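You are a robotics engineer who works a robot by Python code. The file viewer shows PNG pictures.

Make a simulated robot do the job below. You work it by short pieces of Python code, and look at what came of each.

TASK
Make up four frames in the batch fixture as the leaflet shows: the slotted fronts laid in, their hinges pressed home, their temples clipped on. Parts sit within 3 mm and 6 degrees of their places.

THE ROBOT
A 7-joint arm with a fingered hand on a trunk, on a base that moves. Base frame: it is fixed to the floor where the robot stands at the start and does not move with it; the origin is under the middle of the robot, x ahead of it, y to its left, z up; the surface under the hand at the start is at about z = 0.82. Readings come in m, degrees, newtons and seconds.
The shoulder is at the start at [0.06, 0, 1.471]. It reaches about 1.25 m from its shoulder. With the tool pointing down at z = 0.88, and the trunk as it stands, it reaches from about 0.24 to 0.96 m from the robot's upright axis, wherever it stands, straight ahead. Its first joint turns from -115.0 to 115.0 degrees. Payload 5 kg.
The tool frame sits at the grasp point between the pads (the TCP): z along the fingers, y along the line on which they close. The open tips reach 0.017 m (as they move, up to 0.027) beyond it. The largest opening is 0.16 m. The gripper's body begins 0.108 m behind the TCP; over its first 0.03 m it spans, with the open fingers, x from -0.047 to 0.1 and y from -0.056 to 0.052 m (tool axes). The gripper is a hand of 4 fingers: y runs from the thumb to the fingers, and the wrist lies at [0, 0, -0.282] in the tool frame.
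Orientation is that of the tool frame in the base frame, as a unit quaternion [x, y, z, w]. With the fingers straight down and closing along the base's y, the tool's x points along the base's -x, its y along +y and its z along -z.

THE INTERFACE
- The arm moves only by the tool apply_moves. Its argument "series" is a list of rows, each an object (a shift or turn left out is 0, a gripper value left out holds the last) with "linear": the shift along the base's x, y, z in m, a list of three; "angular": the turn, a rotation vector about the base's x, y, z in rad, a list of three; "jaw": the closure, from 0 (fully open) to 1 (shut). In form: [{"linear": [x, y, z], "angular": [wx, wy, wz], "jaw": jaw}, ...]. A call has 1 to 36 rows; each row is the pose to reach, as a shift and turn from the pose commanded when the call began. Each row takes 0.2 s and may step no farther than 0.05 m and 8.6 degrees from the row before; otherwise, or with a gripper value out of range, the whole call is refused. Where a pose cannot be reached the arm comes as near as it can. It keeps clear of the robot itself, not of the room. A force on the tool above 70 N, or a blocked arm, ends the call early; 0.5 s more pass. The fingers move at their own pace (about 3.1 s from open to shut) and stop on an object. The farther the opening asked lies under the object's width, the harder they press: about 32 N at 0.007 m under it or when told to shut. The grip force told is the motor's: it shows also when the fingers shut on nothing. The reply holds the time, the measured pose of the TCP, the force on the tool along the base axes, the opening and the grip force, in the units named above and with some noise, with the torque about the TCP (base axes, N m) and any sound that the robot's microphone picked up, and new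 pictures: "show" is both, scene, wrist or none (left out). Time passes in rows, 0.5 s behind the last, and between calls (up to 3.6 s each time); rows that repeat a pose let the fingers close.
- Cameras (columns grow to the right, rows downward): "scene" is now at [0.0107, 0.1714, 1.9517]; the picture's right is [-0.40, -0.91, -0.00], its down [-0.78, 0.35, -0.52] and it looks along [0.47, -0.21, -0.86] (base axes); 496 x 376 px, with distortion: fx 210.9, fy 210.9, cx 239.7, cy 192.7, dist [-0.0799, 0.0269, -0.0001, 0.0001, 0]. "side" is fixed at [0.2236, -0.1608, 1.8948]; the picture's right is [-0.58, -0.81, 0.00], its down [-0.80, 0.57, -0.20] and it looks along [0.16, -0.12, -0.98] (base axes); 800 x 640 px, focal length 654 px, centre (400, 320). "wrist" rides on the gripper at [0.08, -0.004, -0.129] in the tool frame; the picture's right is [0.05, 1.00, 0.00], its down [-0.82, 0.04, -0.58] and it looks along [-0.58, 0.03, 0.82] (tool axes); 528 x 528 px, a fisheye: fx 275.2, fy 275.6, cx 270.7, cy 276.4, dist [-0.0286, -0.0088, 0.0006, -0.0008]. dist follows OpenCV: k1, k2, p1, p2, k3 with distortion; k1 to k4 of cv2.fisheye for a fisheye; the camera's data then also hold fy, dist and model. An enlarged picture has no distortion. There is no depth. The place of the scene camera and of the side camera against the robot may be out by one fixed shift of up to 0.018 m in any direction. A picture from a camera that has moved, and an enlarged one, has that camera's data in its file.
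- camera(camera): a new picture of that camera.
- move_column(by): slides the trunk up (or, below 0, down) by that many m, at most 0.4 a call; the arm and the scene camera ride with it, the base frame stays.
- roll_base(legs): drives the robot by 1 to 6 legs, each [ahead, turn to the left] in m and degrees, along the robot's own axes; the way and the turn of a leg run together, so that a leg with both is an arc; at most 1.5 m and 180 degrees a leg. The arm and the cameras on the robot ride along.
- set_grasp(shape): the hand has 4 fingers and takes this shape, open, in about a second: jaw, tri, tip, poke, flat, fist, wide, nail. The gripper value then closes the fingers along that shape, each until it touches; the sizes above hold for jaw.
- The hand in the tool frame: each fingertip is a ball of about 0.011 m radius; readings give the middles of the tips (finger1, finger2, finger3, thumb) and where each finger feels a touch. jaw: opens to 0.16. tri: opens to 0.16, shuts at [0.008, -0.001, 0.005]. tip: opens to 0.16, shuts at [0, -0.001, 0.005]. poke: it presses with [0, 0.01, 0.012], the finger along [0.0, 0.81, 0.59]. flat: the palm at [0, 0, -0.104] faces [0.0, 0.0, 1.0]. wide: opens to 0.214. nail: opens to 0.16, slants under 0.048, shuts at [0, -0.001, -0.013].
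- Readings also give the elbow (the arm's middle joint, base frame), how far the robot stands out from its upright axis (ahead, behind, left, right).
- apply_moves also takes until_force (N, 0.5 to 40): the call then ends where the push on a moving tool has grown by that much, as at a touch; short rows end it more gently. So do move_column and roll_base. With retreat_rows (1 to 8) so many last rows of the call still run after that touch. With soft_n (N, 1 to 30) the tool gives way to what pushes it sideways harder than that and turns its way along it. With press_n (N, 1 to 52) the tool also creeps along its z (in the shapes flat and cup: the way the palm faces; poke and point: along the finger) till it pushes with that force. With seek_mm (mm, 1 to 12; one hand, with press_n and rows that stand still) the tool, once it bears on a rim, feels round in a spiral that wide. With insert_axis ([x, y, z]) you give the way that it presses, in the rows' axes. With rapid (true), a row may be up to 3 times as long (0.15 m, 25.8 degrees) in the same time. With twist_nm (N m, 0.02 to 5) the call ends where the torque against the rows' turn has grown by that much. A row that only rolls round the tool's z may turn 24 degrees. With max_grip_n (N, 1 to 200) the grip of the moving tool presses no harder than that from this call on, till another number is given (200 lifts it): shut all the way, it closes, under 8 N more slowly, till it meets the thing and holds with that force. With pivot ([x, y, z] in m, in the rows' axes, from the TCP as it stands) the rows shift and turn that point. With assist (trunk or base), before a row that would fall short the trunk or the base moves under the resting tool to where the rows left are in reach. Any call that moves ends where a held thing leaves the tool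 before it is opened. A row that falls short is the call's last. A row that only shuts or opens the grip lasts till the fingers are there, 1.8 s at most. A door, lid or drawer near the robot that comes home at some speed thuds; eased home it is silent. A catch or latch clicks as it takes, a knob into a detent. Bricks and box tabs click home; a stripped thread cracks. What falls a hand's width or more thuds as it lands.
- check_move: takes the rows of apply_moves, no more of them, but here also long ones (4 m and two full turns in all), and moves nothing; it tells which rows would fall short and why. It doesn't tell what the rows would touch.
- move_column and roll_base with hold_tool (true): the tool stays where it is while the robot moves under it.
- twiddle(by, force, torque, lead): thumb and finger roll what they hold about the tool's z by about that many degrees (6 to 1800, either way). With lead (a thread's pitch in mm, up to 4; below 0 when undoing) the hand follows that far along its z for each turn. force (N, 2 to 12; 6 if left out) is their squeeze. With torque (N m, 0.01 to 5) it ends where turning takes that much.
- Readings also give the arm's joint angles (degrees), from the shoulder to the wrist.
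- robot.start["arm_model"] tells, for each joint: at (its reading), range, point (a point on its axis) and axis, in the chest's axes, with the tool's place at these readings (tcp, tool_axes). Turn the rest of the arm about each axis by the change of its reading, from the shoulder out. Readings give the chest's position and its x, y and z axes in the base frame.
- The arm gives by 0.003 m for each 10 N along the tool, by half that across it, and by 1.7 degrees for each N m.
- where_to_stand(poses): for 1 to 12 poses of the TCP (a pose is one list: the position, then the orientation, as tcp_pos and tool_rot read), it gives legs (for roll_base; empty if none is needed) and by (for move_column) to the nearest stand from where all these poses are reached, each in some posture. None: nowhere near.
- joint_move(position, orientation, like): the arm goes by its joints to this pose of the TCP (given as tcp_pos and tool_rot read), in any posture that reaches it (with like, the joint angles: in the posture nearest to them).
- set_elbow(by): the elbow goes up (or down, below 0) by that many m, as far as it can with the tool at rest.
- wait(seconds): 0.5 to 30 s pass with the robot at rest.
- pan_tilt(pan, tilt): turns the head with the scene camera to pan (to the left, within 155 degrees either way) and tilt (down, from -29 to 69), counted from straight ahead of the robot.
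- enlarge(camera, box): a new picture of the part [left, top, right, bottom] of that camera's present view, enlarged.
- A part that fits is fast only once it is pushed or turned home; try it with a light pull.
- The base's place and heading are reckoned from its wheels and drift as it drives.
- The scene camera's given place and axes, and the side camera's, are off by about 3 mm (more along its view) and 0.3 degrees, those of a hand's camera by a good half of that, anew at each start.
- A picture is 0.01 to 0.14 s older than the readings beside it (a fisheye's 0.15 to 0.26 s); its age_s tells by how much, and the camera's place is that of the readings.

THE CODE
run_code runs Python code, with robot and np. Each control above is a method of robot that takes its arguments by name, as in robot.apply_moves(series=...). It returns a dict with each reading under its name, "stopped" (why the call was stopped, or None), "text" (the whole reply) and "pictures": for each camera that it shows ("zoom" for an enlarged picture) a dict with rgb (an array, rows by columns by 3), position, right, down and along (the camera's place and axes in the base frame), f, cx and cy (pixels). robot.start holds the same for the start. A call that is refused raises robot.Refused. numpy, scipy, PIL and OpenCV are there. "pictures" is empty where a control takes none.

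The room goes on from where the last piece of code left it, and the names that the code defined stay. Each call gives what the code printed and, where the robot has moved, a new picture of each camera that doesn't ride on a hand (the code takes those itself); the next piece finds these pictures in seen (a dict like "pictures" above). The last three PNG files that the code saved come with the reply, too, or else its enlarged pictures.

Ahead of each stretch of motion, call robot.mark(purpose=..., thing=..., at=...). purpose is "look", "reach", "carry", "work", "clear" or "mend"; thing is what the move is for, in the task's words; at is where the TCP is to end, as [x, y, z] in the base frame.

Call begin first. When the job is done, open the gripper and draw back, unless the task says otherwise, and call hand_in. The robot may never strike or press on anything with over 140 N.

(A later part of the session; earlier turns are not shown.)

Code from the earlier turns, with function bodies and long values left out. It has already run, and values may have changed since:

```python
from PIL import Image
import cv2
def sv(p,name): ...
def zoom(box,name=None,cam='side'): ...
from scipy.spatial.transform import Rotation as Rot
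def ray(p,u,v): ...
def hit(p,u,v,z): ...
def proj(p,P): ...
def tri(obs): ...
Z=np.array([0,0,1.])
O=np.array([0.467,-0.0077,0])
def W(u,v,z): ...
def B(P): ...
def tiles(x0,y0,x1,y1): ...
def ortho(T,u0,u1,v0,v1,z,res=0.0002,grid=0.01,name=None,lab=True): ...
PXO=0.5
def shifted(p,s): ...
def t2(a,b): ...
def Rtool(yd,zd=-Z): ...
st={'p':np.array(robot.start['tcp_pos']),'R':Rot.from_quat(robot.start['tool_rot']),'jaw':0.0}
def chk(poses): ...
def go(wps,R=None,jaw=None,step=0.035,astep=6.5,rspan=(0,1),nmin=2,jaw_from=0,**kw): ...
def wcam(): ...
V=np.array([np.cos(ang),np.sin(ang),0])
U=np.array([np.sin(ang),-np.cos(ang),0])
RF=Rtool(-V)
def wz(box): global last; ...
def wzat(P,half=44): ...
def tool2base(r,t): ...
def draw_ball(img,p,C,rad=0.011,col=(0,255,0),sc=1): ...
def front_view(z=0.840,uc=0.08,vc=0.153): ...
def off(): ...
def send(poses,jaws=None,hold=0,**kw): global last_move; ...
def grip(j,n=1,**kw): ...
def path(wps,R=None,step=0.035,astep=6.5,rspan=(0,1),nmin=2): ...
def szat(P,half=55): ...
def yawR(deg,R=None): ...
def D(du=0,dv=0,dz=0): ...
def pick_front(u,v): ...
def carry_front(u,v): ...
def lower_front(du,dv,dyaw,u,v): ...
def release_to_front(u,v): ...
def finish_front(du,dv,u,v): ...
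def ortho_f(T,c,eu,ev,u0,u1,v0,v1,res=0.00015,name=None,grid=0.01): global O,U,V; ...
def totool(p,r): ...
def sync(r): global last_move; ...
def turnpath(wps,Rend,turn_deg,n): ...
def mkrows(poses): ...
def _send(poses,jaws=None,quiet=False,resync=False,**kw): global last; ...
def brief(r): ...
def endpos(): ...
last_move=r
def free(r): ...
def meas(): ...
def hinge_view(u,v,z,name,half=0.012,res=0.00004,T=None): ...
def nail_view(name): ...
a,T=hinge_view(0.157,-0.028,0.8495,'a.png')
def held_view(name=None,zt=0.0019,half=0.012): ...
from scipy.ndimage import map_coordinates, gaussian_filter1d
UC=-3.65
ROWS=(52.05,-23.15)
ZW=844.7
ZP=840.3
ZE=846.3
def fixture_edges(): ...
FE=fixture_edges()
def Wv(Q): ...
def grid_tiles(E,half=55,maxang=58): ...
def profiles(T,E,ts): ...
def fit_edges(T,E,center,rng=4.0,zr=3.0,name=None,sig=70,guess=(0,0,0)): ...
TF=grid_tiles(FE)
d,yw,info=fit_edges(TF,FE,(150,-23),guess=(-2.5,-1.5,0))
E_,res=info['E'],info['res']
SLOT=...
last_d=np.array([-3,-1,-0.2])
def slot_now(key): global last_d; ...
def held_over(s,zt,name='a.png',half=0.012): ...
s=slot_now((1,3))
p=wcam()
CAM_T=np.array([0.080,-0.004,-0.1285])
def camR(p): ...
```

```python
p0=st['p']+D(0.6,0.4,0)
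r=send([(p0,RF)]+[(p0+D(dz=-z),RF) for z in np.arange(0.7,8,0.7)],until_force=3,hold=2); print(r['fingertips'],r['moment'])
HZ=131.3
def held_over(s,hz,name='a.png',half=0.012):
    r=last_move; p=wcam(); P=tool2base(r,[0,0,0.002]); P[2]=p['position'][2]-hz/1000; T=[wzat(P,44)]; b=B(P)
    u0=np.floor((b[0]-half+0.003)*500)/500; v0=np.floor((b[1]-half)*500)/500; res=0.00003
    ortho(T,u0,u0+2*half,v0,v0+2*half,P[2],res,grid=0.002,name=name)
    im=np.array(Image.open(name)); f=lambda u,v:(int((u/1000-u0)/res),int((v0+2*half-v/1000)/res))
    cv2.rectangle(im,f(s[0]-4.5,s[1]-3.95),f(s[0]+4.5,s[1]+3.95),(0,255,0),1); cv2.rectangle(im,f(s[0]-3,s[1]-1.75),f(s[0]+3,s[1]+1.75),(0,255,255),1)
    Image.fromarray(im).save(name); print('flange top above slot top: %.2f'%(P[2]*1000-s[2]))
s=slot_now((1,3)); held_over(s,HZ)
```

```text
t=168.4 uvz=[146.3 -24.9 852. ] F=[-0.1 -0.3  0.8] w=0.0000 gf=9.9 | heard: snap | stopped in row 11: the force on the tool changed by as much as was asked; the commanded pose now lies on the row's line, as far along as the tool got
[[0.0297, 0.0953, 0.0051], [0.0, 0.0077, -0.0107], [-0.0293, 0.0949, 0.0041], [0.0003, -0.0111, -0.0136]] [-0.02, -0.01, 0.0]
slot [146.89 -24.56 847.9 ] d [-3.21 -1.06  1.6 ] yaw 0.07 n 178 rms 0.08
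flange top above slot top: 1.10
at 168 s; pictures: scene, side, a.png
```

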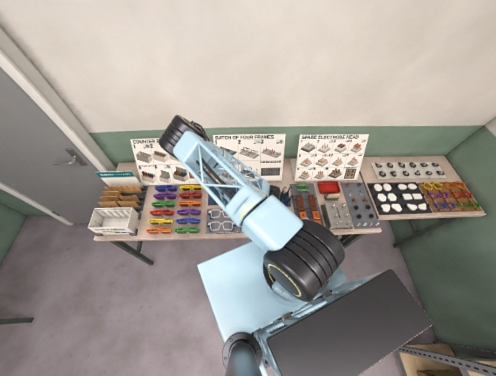

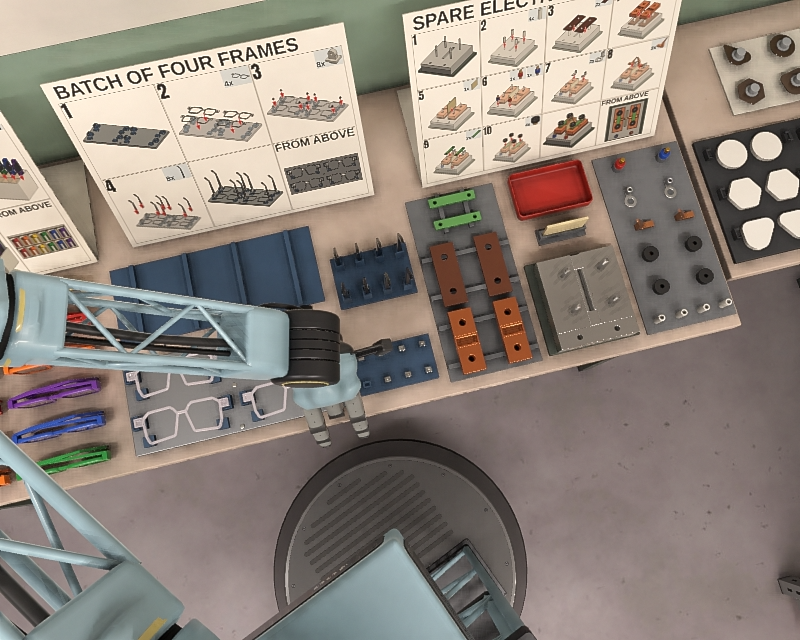

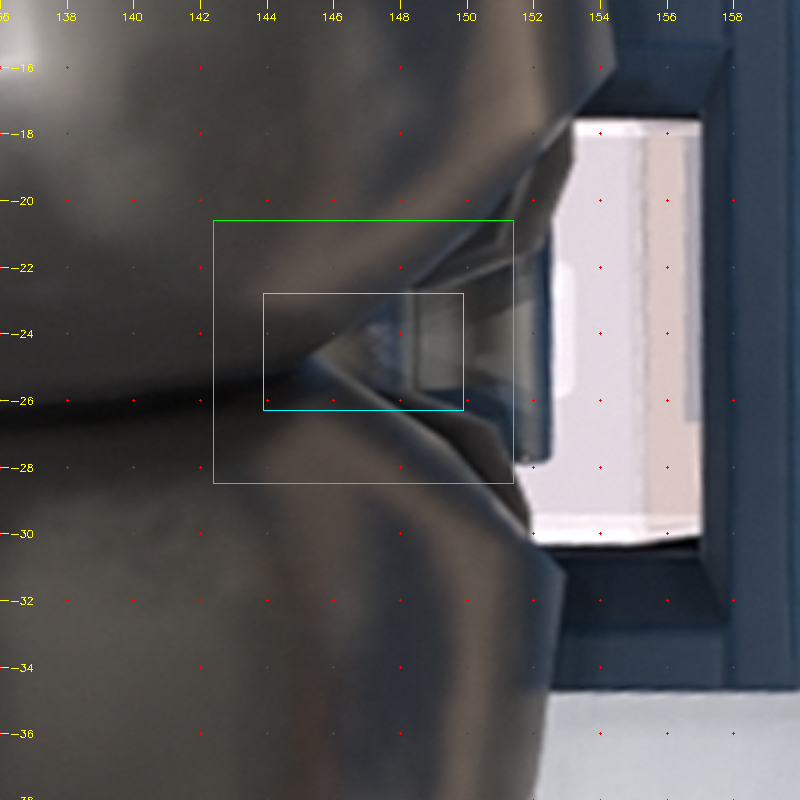

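```python
robot.mark(purpose='work',thing='hinge',at=list(st['p']))
p0=st['p'].copy()
r=send([(p0+D(dz=-z),RF) for z in (1,2,3,4,5,6)],until_force=9,hold=1)
s=slot_now((1,3)); held_over(s,HZ,'b.png'); print(meas())
r=go([p0+D(dz=2.5)],RF,step=0.002,until_force=3,hold=2)
s=slot_now((1,3)); held_over(s,HZ,'a.png')
```

```text
t=170.1 uvz=[146.5 -24.1 850.5] F=[-1.1  0.5  1.2] w=0.0000 gf=10.3 | touch: [-, [-0.0005, 0.0009, -0.0023], -, [-0.0012, -0.0014, -0.0017]] | stopped in row 6: the force on the tool changed by as much as was asked; the commanded pose now lies on the row's line, as far along as the tool got
slot [148.17 -24.6  846.69] d [-1.93 -1.1   0.39] yaw 0.14 n 134 rms 0.09
flange top above slot top: -0.49
[146.49698143 -24.10901144 850.5       ]
t=171.5 uvz=[147.3 -26.5 852.4] F=[0.4 0.5 0.7] w=0.0000 gf=9.8 | mean force: [-0.14, 0.12, -0.23] | touch: [-, [-0.0006, 0.0007, -0.0011], -, [-0.0016, -0.0032, -0.0019]]
slot [146.18 -24.77 847.86] d [-3.92 -1.27  1.56] yaw 0.06 n 192 rms 0.09
flange top above slot top: 2.94
at 172 s; pictures: scene, side, b.png, a.png
```

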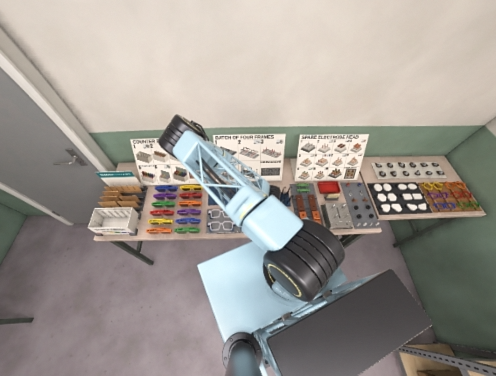

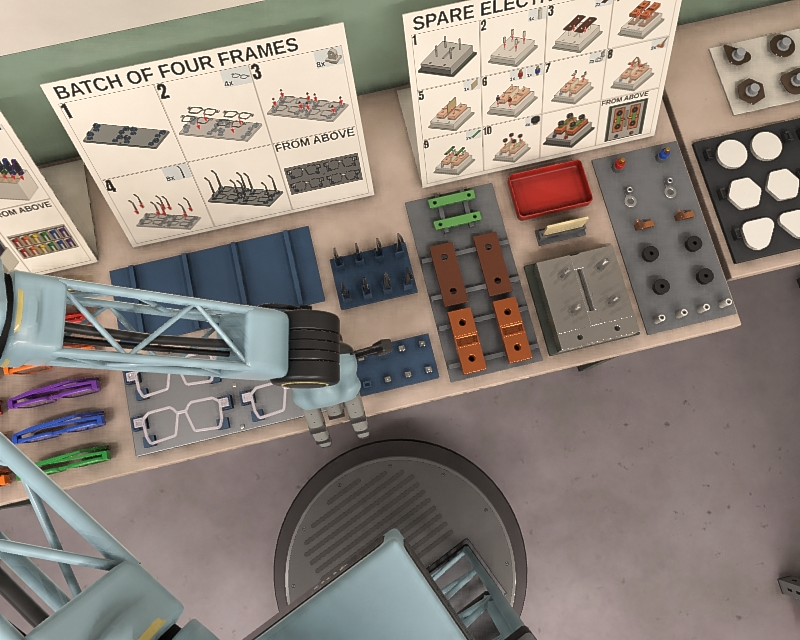

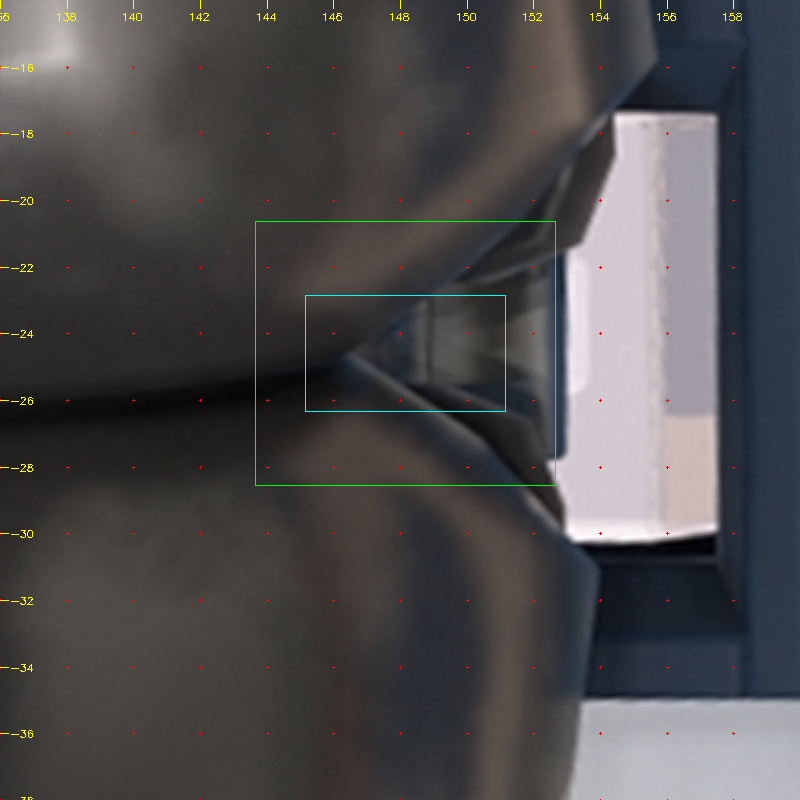

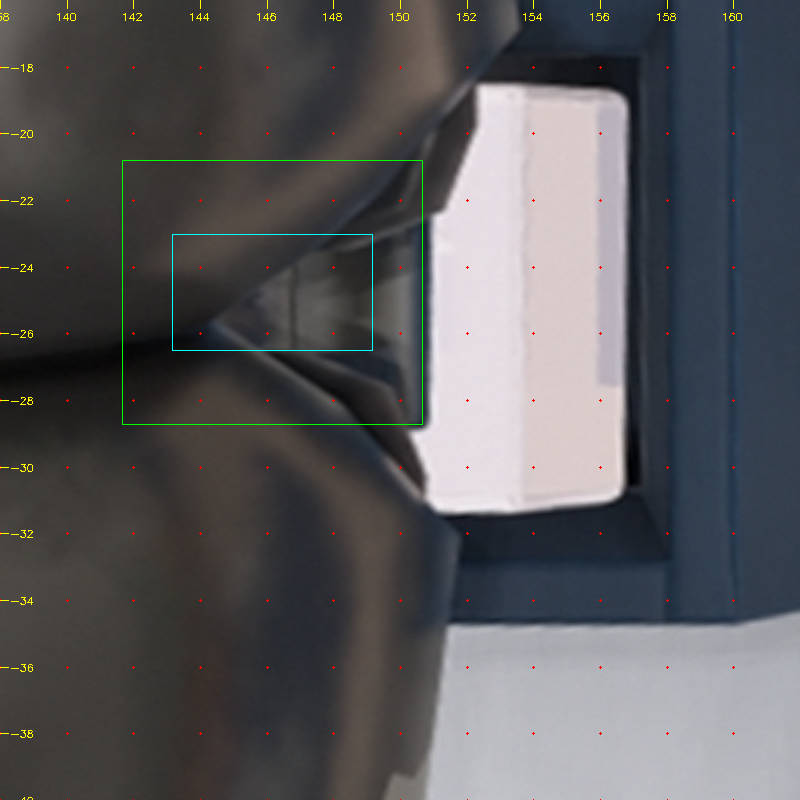

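```python
r=go([st['p']+D(0,0.5,-3.0)],RF,step=0.002,until_force=3)
c=B(st['p']); robot.mark(purpose='clear',thing='hinge',at=list(W(c[0],c[1],0.872)))
r=grip(0.955,1)
HU=(203.5,237.4,271.3,305.2); HV=(-46.7,-2.8)
def hinge_edges(left):
    E=[]
    for (j,i) in left:
        for n,a,b in (((-1,0),(-4.5,-3.95),(-4.5,3.95)),((1,0),(4.5,-3.95),(4.5,3.95)),((0,-1),(-4.5,-3.95),(4.5,-3.95)),((0,1),(-4.5,3.95),(4.5,3.95))):
            for t in np.linspace(0.1,0.9,8): E.append((HU[i]+a[0]+(b[0]-a[0])*t,HV[j]+a[1]+(b[1]-a[1])*t,837.2,*n,0))
    return np.array(E)
if free(r):
    tu,tv=HU[1]-3,HV[0]-1.2-1.1
    robot.mark(purpose='reach',thing='hinge',at=list(W(tu/1000,tv/1000,0.839)))
    r=go([W(c[0],c[1],0.866),W(c[0]+0.02,c[1]-0.005,0.872),W(tu/1000-0.008,tv/1000,0.862),W(tu/1000,tv/1000,0.850)],RF,step=0.02,hold=3); print(r['fingertips'])
    TH=[wzat(W(u,v,0.835),44) for u in (0.235,0.29) for v in (-0.046,-0.003)]
    ortho(TH,0.215,0.32,-0.065,0.015,0.8372,0.0001,grid=0.005,name='a.png'); print(B(TH[0]['position']))
    T=[wzat(W(0.147,-0.024,0.847),44)]; sv(T[0],'b.png')
    s_=szat(W(0.14,-0.03,0.845),50); ortho(s_,0.12,0.17,-0.045,-0.005,0.8463,0.00007,grid=0.005,name='c.png')
```

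```text
t=172.4 uvz=[145.7 -25.1 849.4] F=[ 0.3 -0.1 -1. ] w=0.0000 gf=10.2 | touch: [-, [-0.002, 0.0013, -0.0027], -, [-0.0011, -0.0033, -0.0023]]
t=173.9 uvz=[145.6 -25.  849.3] F=[-0.9  0.3 -0.5] w=0.0066 gf=0.1 | mean force: [-0.01, -0.19, -0.05]
t=176.9 uvz=[234.4 -49.9 849.2] F=[-1.2  0.1  0.4] w=0.0072 gf=0.0 | mean force: [0.44, 0.12, -0.02]
[[0.03, 0.124, -0.0143], [0.0008, 0.0145, -0.0121], [-0.03, 0.1234, -0.0149], [-0.0006, -0.0157, -0.0142]]
[ 0.31430948 -0.04548879  0.9761    ]
at 177 s; pictures: scene, side, a.png, b.png, c.png
```

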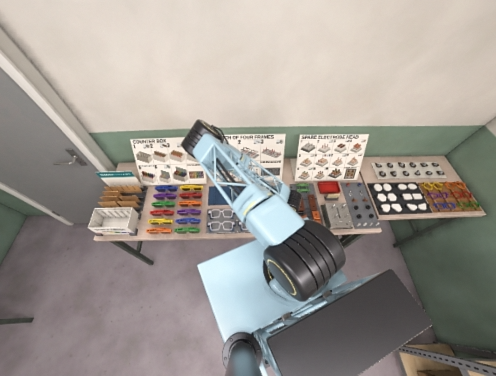

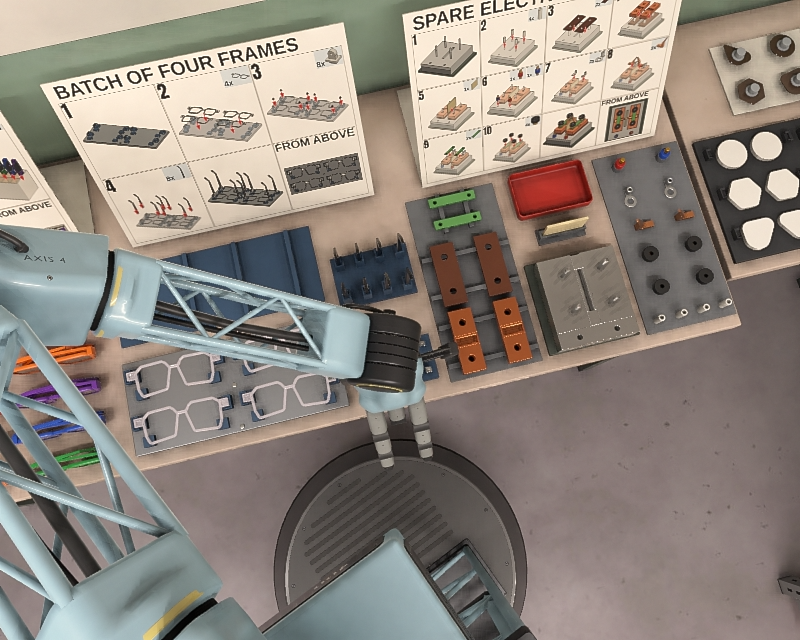

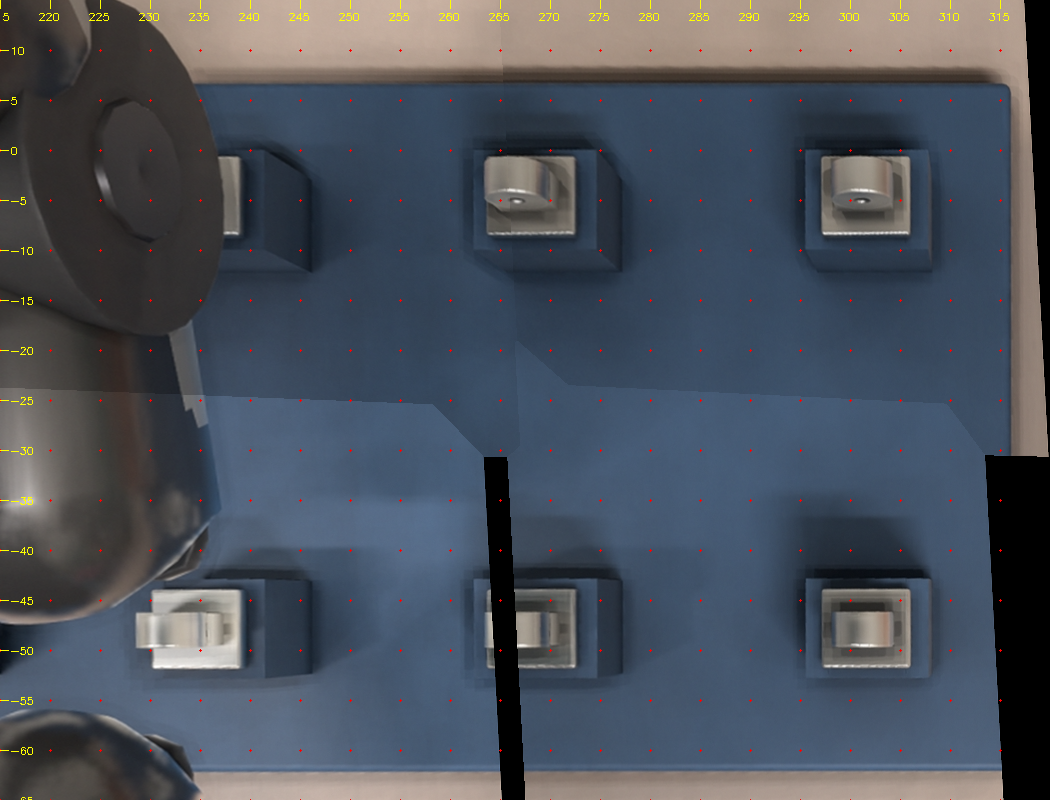

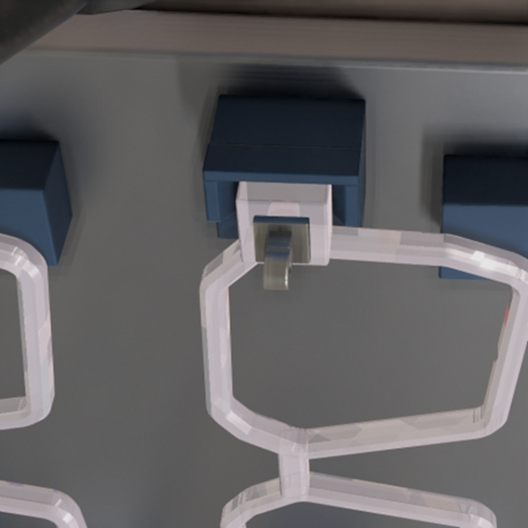

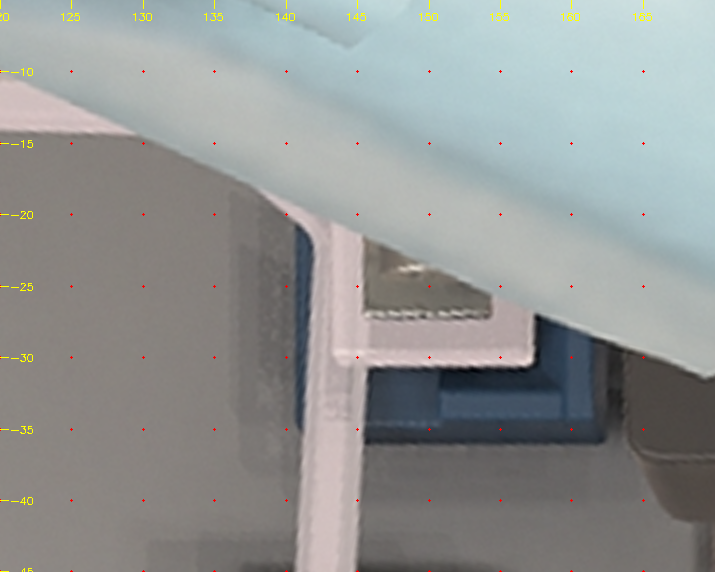

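```python
left=[(0,1),(0,2),(0,3),(1,0),(1,1),(1,2),(1,3)]
def tray_edges(C):
    E=[]
    for j in range(2):
        for i in range(4):
            c=np.array([HU[i],HV[j]])
            for n in ((-1,0),(1,0),(0,-1),(0,1)):
                n=np.array(n); t_=np.array([-n[1],n[0]]); vis=(C[:2]-c)@n>5
                if (j,i) in left:
                    h=np.array([4.5,3.95])
                    for t in np.linspace(-0.8,0.8,8): E.append((*(c+n*h+t_*h*t),835.8 if vis else 837.2,*(-n),0))
                if (C[:2]-c)@n>20:
                    h=np.array([6.2,5.0])
                    for t in np.linspace(-0.8,0.8,8): E.append((*(c+n*h+t_*h*t),835.7,*n,1))
    return np.array(E)
last_h=np.array([-3,-1.2,-0.5])
def cam_now(): return B(wcam()['position'])*1000
def hinge_now(key,verbose=False):
    global last_h
    E=tray_edges(cam_now()); T=grid_tiles(E); c=(HU[key[1]],HV[key[0]])
    d,yw,info=fit_edges(T,E,c,guess=last_h.round(1),sig=50); last_h=d
    h=np.array([c[0]+d[0],c[1]+d[1],837.2+d[2]]); print('hinge',h.round(2),'yaw %.2f n %d rms %.2f'%(yw,info['n'],info['rms']))
    if verbose:
        E_,res=info['E'],info['res']
        for k in sorted(set(map(tuple,E_[:,3:6]))): m=(E_[:,3:6]==k).all(1); print(k,m.sum(),np.median(res[m]).round(2))
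    return h
GOFF=np.array([79.8,4.5,131.0])
h=hinge_now((0,1),True); print(h+GOFF-cam_now())
```

```text
hinge [233.69 -47.99 835.67] yaw 0.06 n 75 rms 0.06
(np.float64(-1.0), np.float64(0.0), np.float64(0.0)) 7 0.1
(np.float64(0.0), np.float64(-1.0), np.float64(0.0)) 3 0.01
(np.float64(0.0), np.float64(-1.0), np.float64(1.0)) 3 0.17
(np.float64(0.0), np.float64(1.0), np.float64(0.0)) 8 0.01
(np.float64(1.0), np.float64(0.0), np.float64(0.0)) 30 -0.02
(np.float64(1.0), np.float64(0.0), np.float64(1.0)) 24 0.06
[-0.82033765  1.99932257 -9.43291882]
at 177 s; pictures: 958_zoom.png, 959_zoom.png, 960_zoom.png
```

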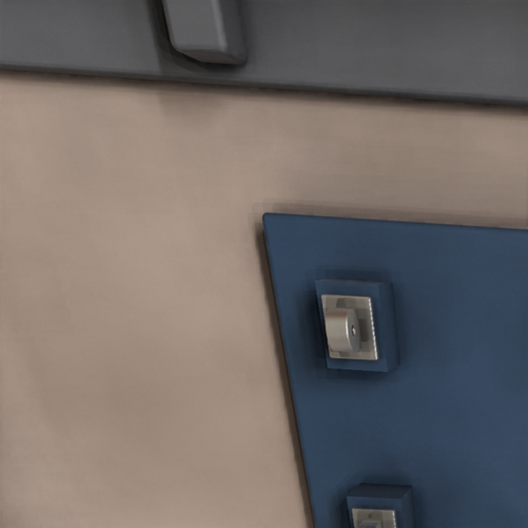

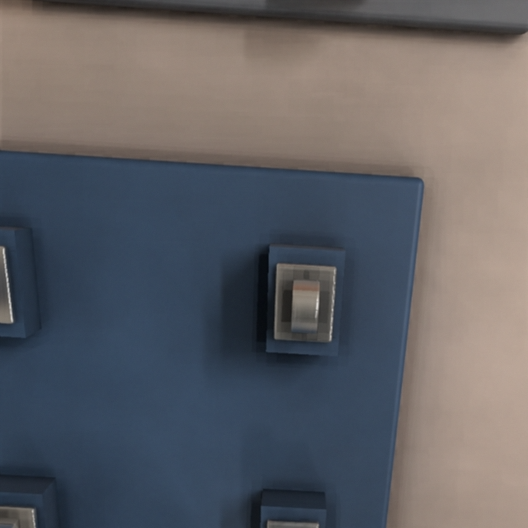

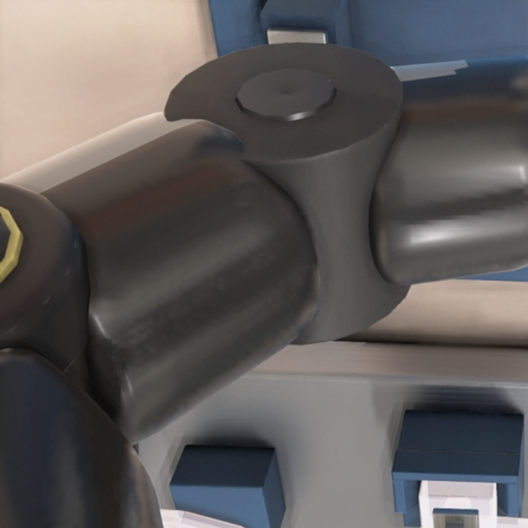

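```python
def down_to_hinge(key):
    h=hinge_now(key); d=h+GOFF-cam_now(); print('move',d.round(1))
    r=go([st['p']+D(d[0],d[1],d[2]*0.45),st['p']+D(*d)],RF,step=0.004,until_force=2.5,hold=2)
    h=hinge_now(key); d=h+GOFF-cam_now(); print('left',d.round(2))
    hinge_view(h[0]/1000,h[1]/1000,h[2]/1000,'a.png')
    return d,r
d,r=down_to_hinge((0,1))
```

```text
hinge [233.68 -47.99 835.66] yaw 0.06 n 69 rms 0.05
move [-0.8  2.  -9.4]
t=178.3 uvz=[234.4 -47.9 839.5] F=[ 0.2 -0.3  0. ] w=0.0072 gf=0.0 | mean force: [-0.11, -0.43, -0.25]
hinge [235.85 -47.4  837.42] yaw 0.12 n 72 rms 0.04
left [-0.01 -0.21 -0.18]
at 178 s; pictures: scene, side, a.png
```

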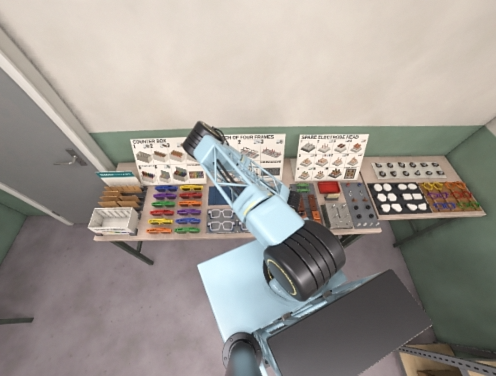

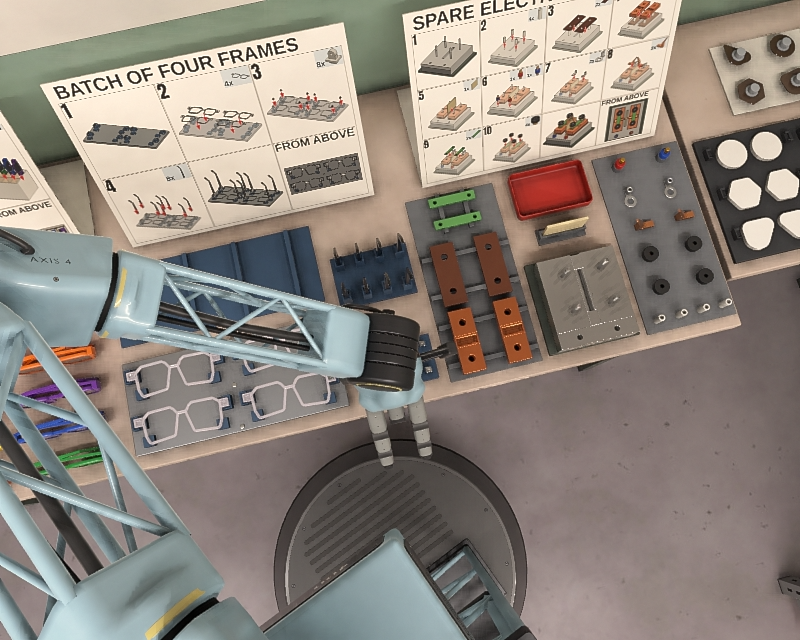

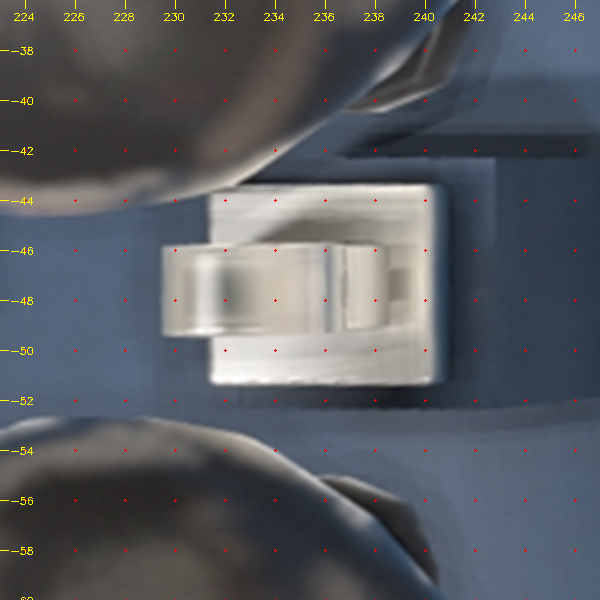

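```python
def held_img():
    p=wcam(); P=np.array(p['position'])-(79.8*U+4.5*V+131*Z)/1000; T=[wzat(P,44)]; b=B(P)
    return ortho(T,b[0]-0.010,b[0]+0.012,b[1]-0.011,b[1]+0.011,P[2],0.00005,grid=0)
def take_hinge(key):
    global HZ
    h=hinge_now(key); HZ=cam_now()[2]-h[2]
    r=grip(1.0,2,max_grip_n=10); i0=held_img()
    r=go([st['p']+D(dz=9)],RF,step=0.004,until_force=5,hold=1); i1=held_img()
    Image.fromarray(np.hstack([i0,i1])).save('b.png')
    cen=lambda im:im[170:270,230:310].astype(float); ch=lambda c:np.median((c[...,2]-c[...,0])/(c.sum(-1)+15))
    print('HZ %.1f chroma %.3f %.3f'%(HZ,ch(cen(i0)),ch(cen(i1))),r['fingertips'])
    left.remove(key)
    return not r['stopped'] and ch(cen(i1))<0.06
def carry_hinge(key,ztop=0.874):
    tu=(SLOT[key][0]-3.2)/1000; tv=(SLOT[key][1]-1.0-0.6)/1000; c=B(st['p'])
    robot.mark(purpose='carry',thing='hinge',at=list(W(tu,tv,0.849)))
    a=c[:2]; b=np.array([tu,tv]); L=np.linalg.norm(b-a); e=(b-a)/L
    r=go([W(*(a+e*0.012),0.866),W(*(a+e*min(0.04,L*0.4)),ztop),W(*(b-e*0.02),ztop-0.002),W(*(b-e*0.003),0.864),W(tu,tv,0.857)],RF,step=0.035,hold=3); print(r['fingertips'])
    s=slot_now(key); held_over(s,HZ); print('slot - nominal grip point',(s[:2]-(cam_now()[:2]-GOFF[:2])).round(2))
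if take_hinge((0,1)): carry_hinge((1,2))
```

```text
hinge [235.81 -47.42 837.39] yaw 0.12 n 76 rms 0.03
t=179.4 uvz=[234.2 -47.9 839.7] F=[-0.6 -0.6  0.5] w=0.0001 gf=9.8 | mean force: [-0.02, -0.13, 0.21]
t=180.9 uvz=[234.4 -47.2 848. ] F=[0.4 0.3 0.2] w=0.0001 gf=10.2
HZ 131.2 chroma -0.031 -0.032 [[0.0302, 0.094, 0.0048], [0.0001, 0.0075, -0.0116], [-0.0302, 0.0967, 0.0038], [-0.0006, -0.0111, -0.0142]]
t=184.1 uvz=[ 12.7 -25.7 855.3] F=[-0.   0.1  0.9] w=0.0001 gf=10.4 | mean force: [-0.08, 0.22, -0.02]
[[0.0302, 0.094, 0.0048], [0.0001, 0.0075, -0.0116], [-0.0307, 0.095, 0.0052], [-0.0006, -0.0111, -0.0142]]
slot [ 11.34 -24.16 846.93] d [-3.66 -0.76  0.63] yaw -0.06 n 189 rms 0.13
flange top above slot top: 5.96
slot - nominal grip point [-1.58  0.37]
at 184 s; pictures: scene, side, b.png, a.png
```

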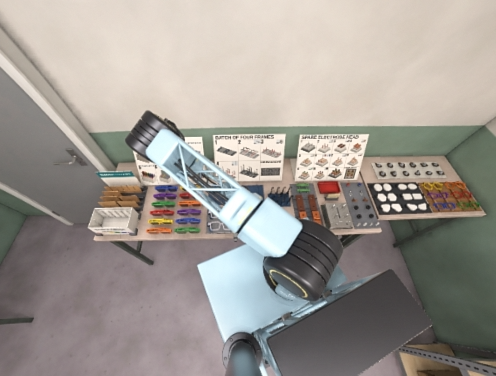

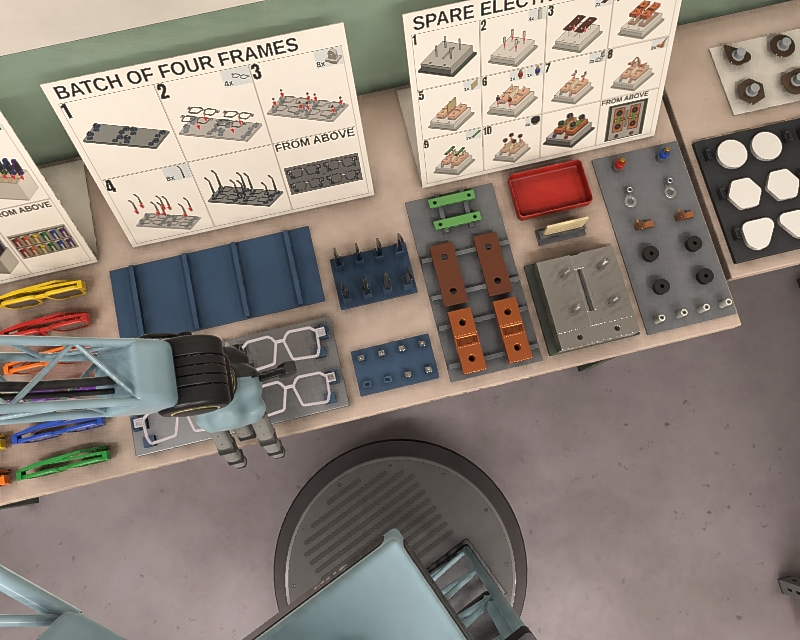

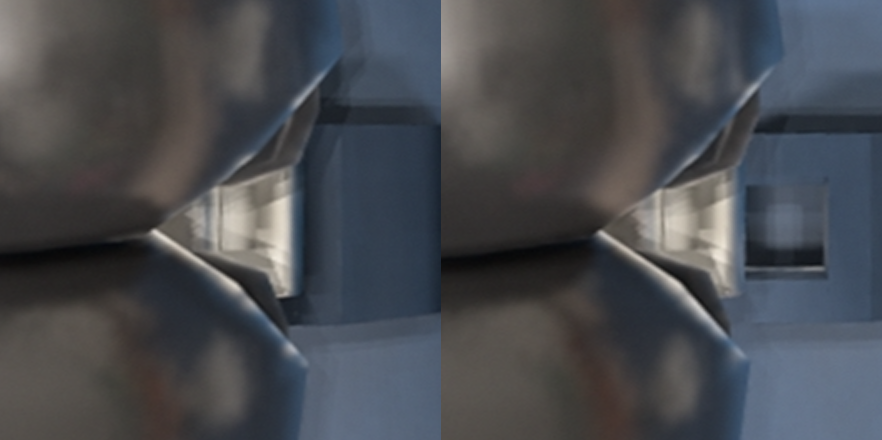

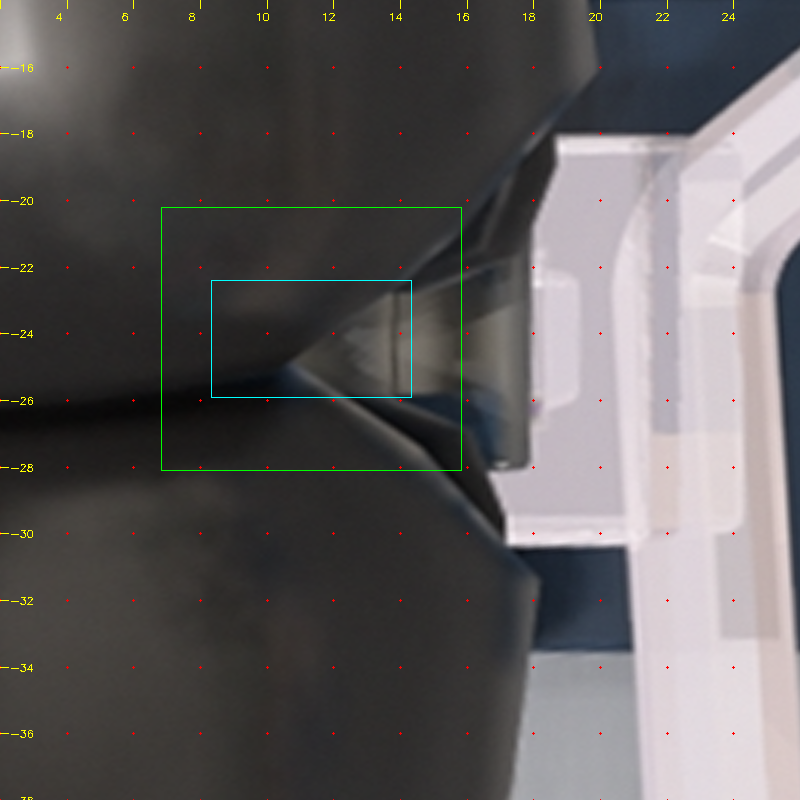

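```python
def press_hinge(key,du,dv,depth=10.5):
    p0=st['p']+D(du,dv,0); robot.mark(purpose='work',thing='hinge',at=list(p0+D(dz=-6)))
    r=send([(p0,RF),(p0,RF)]+[(p0+D(dz=-z),RF) for z in np.arange(0.8,depth,0.8)],until_force=8,hold=1)
    s=slot_now(key); held_over(s,HZ,'c.png')
    return 'snap' in r['text']
def next_hinge(key,ztop=0.872):
    c=B(st['p']); robot.mark(purpose='clear',thing='hinge',at=list(W(c[0],c[1],0.866)))
    r=grip(0.955,1)
    if not free(r): return
    tu,tv=(HU[key[1]]-3.2)/1000,(HV[key[0]]-1.4)/1000
    robot.mark(purpose='reach',thing='hinge',at=list(W(tu,tv,0.839)))
    a=c[:2]; b=np.array([tu,tv]); L=np.linalg.norm(b-a); e=(b-a)/L
    r=go([W(*a,0.864),W(*(a+e*0.02),ztop),W(*(b-e*min(0.05,0.4*L)),ztop-0.002),W(*(b-e*0.006),0.859),W(tu,tv,0.850)],RF,step=0.035,hold=3)
    return down_to_hinge(key)
if press_hinge((1,2),-1.4,-0.2): next_hinge((0,2))
```

```text
t=187.4 uvz=[ 10.  -25.6 849.7] F=[-0.7 -0.1  0.9] w=0.0001 gf=10.2 | touch: [-, [-0.0001, -0.0002, -0.0036], -, [-0.0003, -0.0035, -0.0022]] | heard: snap | stopped in row 14: the force on the tool changed by as much as was asked; the commanded pose now lies on the row's line, as far along as the tool got
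slot [ 10.95 -24.38 846.08] d [-4.05 -0.98 -0.22] yaw 0.15 n 180 rms 0.16
flange top above slot top: 0.72
t=188.7 uvz=[ 10.9 -25.  850.1] F=[0.  0.2 0.3] w=0.0064 gf=0.0 | mean force: [0.28, 0.03, 0.36]
t=192.2 uvz=[270.5 -48.1 850.8] F=[-0.4 -0.4 -0.2] w=0.0065 gf=0.0 | mean force: [-0.08, -0.02, -0.16]
hinge [268.88 -48.32 836.46] yaw 0.14 n 82 rms 0.04
move [ -1.    0.5 -10.4]
t=193.6 uvz=[268.2 -47.3 839.9] F=[-0.3 -0.1 -0.5] w=0.0065 gf=0.0 | mean force: [-0.17, -0.09, -0.51]
hinge [269.86 -47.77 836.83] yaw 0.15 n 71 rms 0.03
left [ 0.67  0.06 -0.77]
at 194 s; pictures: scene, side, c.png, a.png
```

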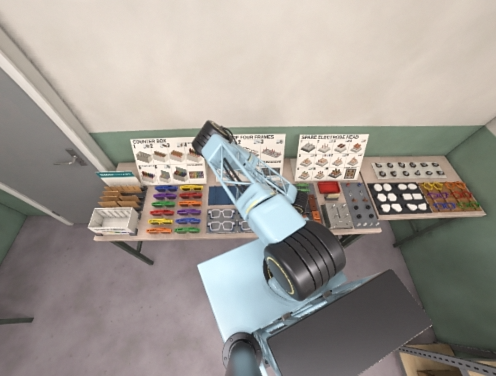

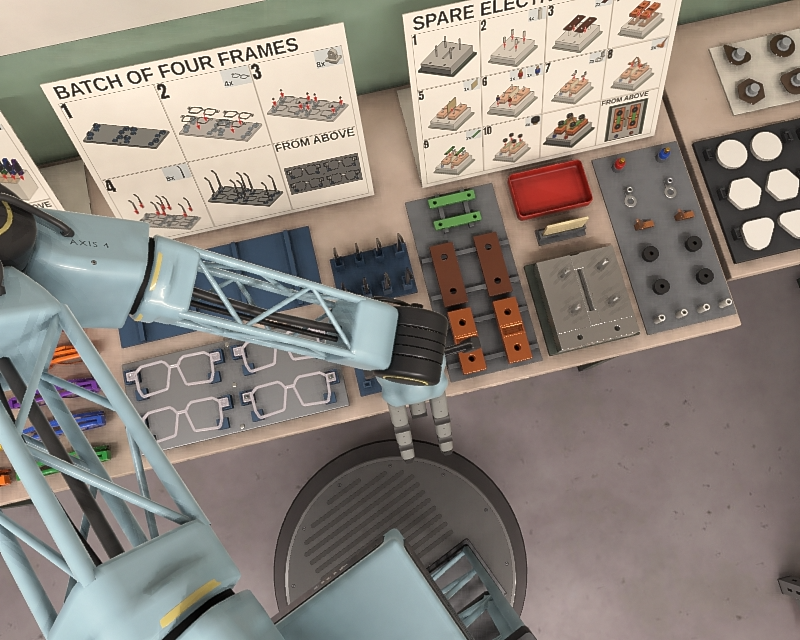

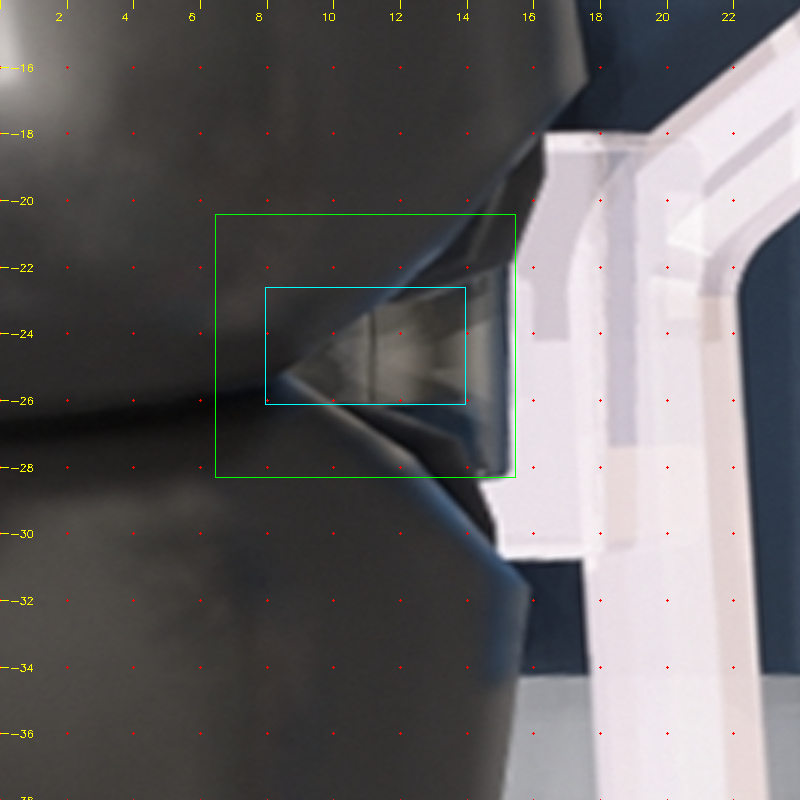

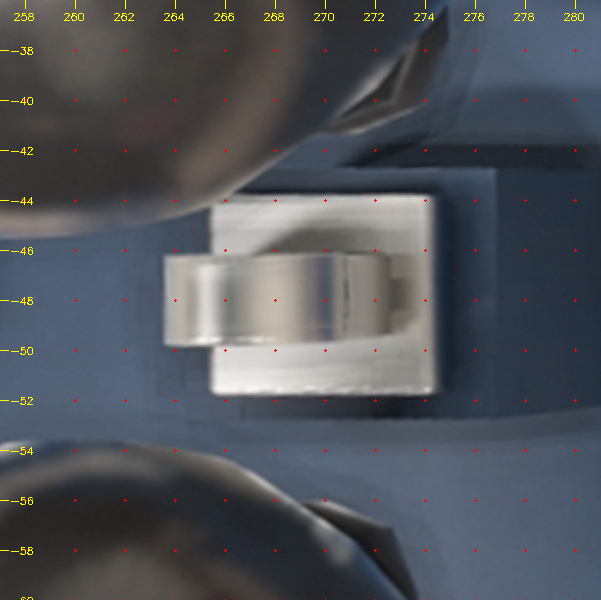

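```python
GOFF=np.array([79.8,4.5,130.7])
def carry_hinge(key,ztop=0.876):
    tu=(SLOT[key][0]-4.2)/1000; tv=(SLOT[key][1]-1.0-0.5)/1000; c=B(st['p'])
    robot.mark(purpose='carry',thing='hinge',at=list(W(tu,tv,0.849)))
    a=c[:2]; b=np.array([tu,tv]); L=np.linalg.norm(b-a); e=(b-a)/L
    r=go([W(*(a+e*0.012),0.866),W(*(a+e*min(0.04,L*0.4)),ztop),W(*(b-e*0.02),ztop-0.002),W(*(b-e*0.003),0.865),W(tu,tv,0.858)],RF,step=0.04,hold=3); print(r['fingertips'])
    s=slot_now(key); held_over(s,HZ); print('slot - nominal grip point',(s[:2]-(cam_now()[:2]-GOFF[:2])).round(2))
if take_hinge((0,2)): carry_hinge((1,1))
```

```text
hinge [269.83 -47.78 836.78] yaw 0.15 n 68 rms 0.03
t=194.7 uvz=[268.2 -47.4 840.2] F=[ 0.5 -0.9  1.6] w=0.0001 gf=10.0 | mean force: [-0.35, 0.13, 0.24]
t=196.0 uvz=[268.  -46.7 848. ] F=[-0.1  0.1 -0.2] w=0.0001 gf=10.4
Traceback (most recent call last):
  File "code79", line 9, in <module>
    if take_hinge((0,2)): carry_hinge((1,1))
       ~~~~~~~~~~^^^^^^^
  File "code77", line 10, in take_hinge
    Image.fromarray(np.hstack([i0,i1])).save('b.png')
                    ~~~~~~~~~^^^^^^^^^
ValueError: all the input array dimensions except for the concatenation axis must match exactly, but along dimension 0, the array at index 0 has size 441 and the array at index 1 has size 440
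at 196 s; pictures: scene, side, 1067_zoom.png, 1072_zoom.png, 1076_zoom.png
```

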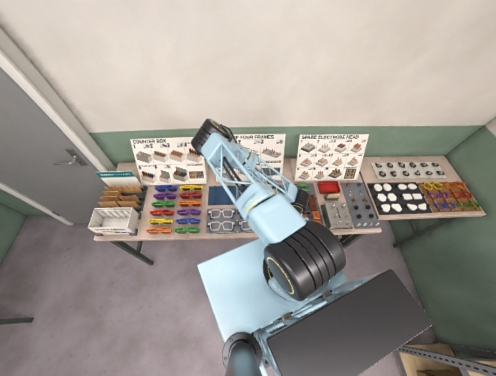

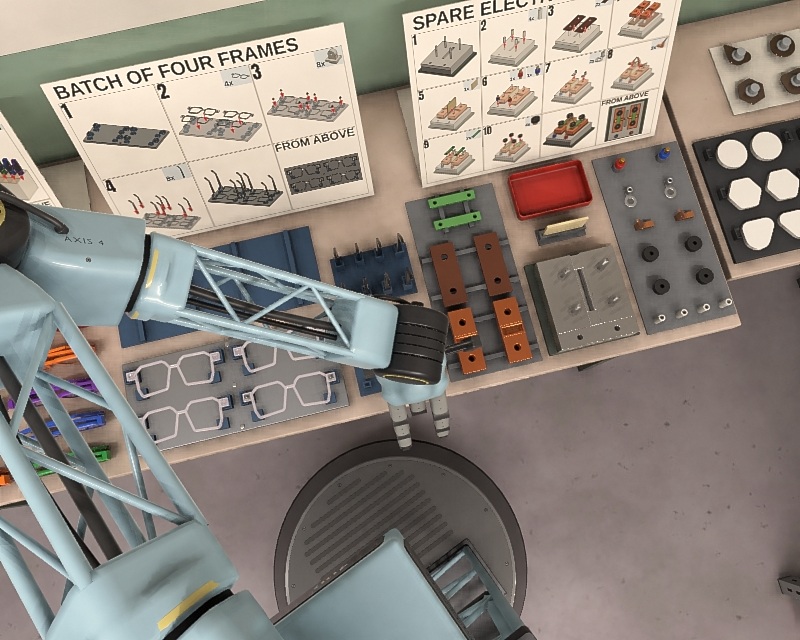

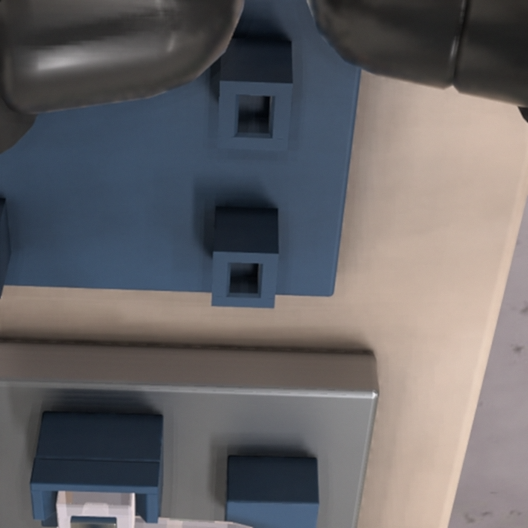

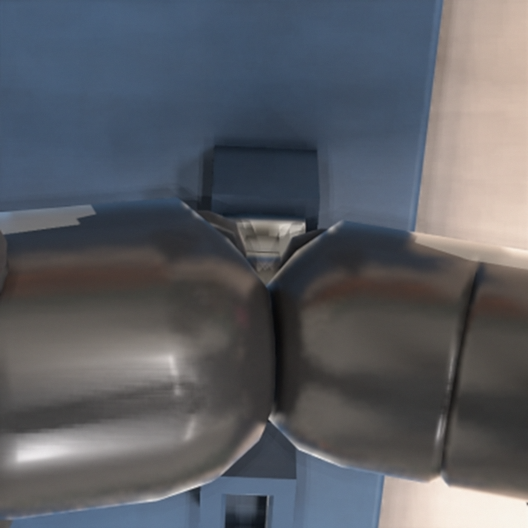

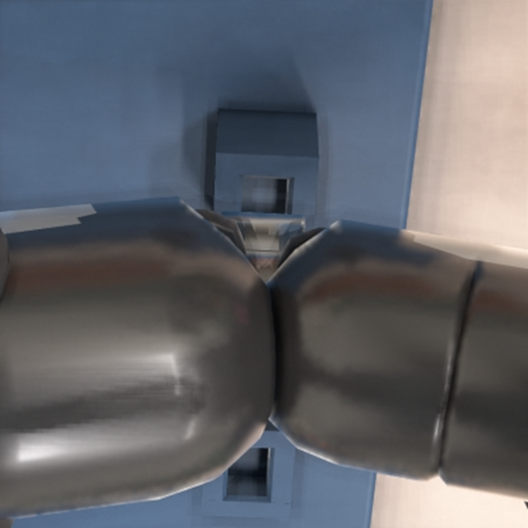

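```python
_hi=held_img
def held_img(): return _hi()[:438,:438]
left.remove((0,2)); print(HZ)
carry_hinge((1,1))
```

```text
131.81730475432494
t=199.5 uvz=[-25.8 -23.8 858.8] F=[0.7 0.2 0. ] w=0.0001 gf=10.0 | mean force: [-0.31, 0.18, 0.02]
[[0.0293, 0.0956, 0.0039], [-0.0003, 0.0076, -0.0114], [-0.0305, 0.1033, 0.0023], [-0.0005, -0.0111, -0.0145]]
slot [-26.56 -24.55 846.86] d [-3.76 -1.65  0.56] yaw 0.15 n 244 rms 0.08
flange top above slot top: 7.52
slot - nominal grip point [-0.98 -0.63]
at 200 s; pictures: scene, side, a.png
```

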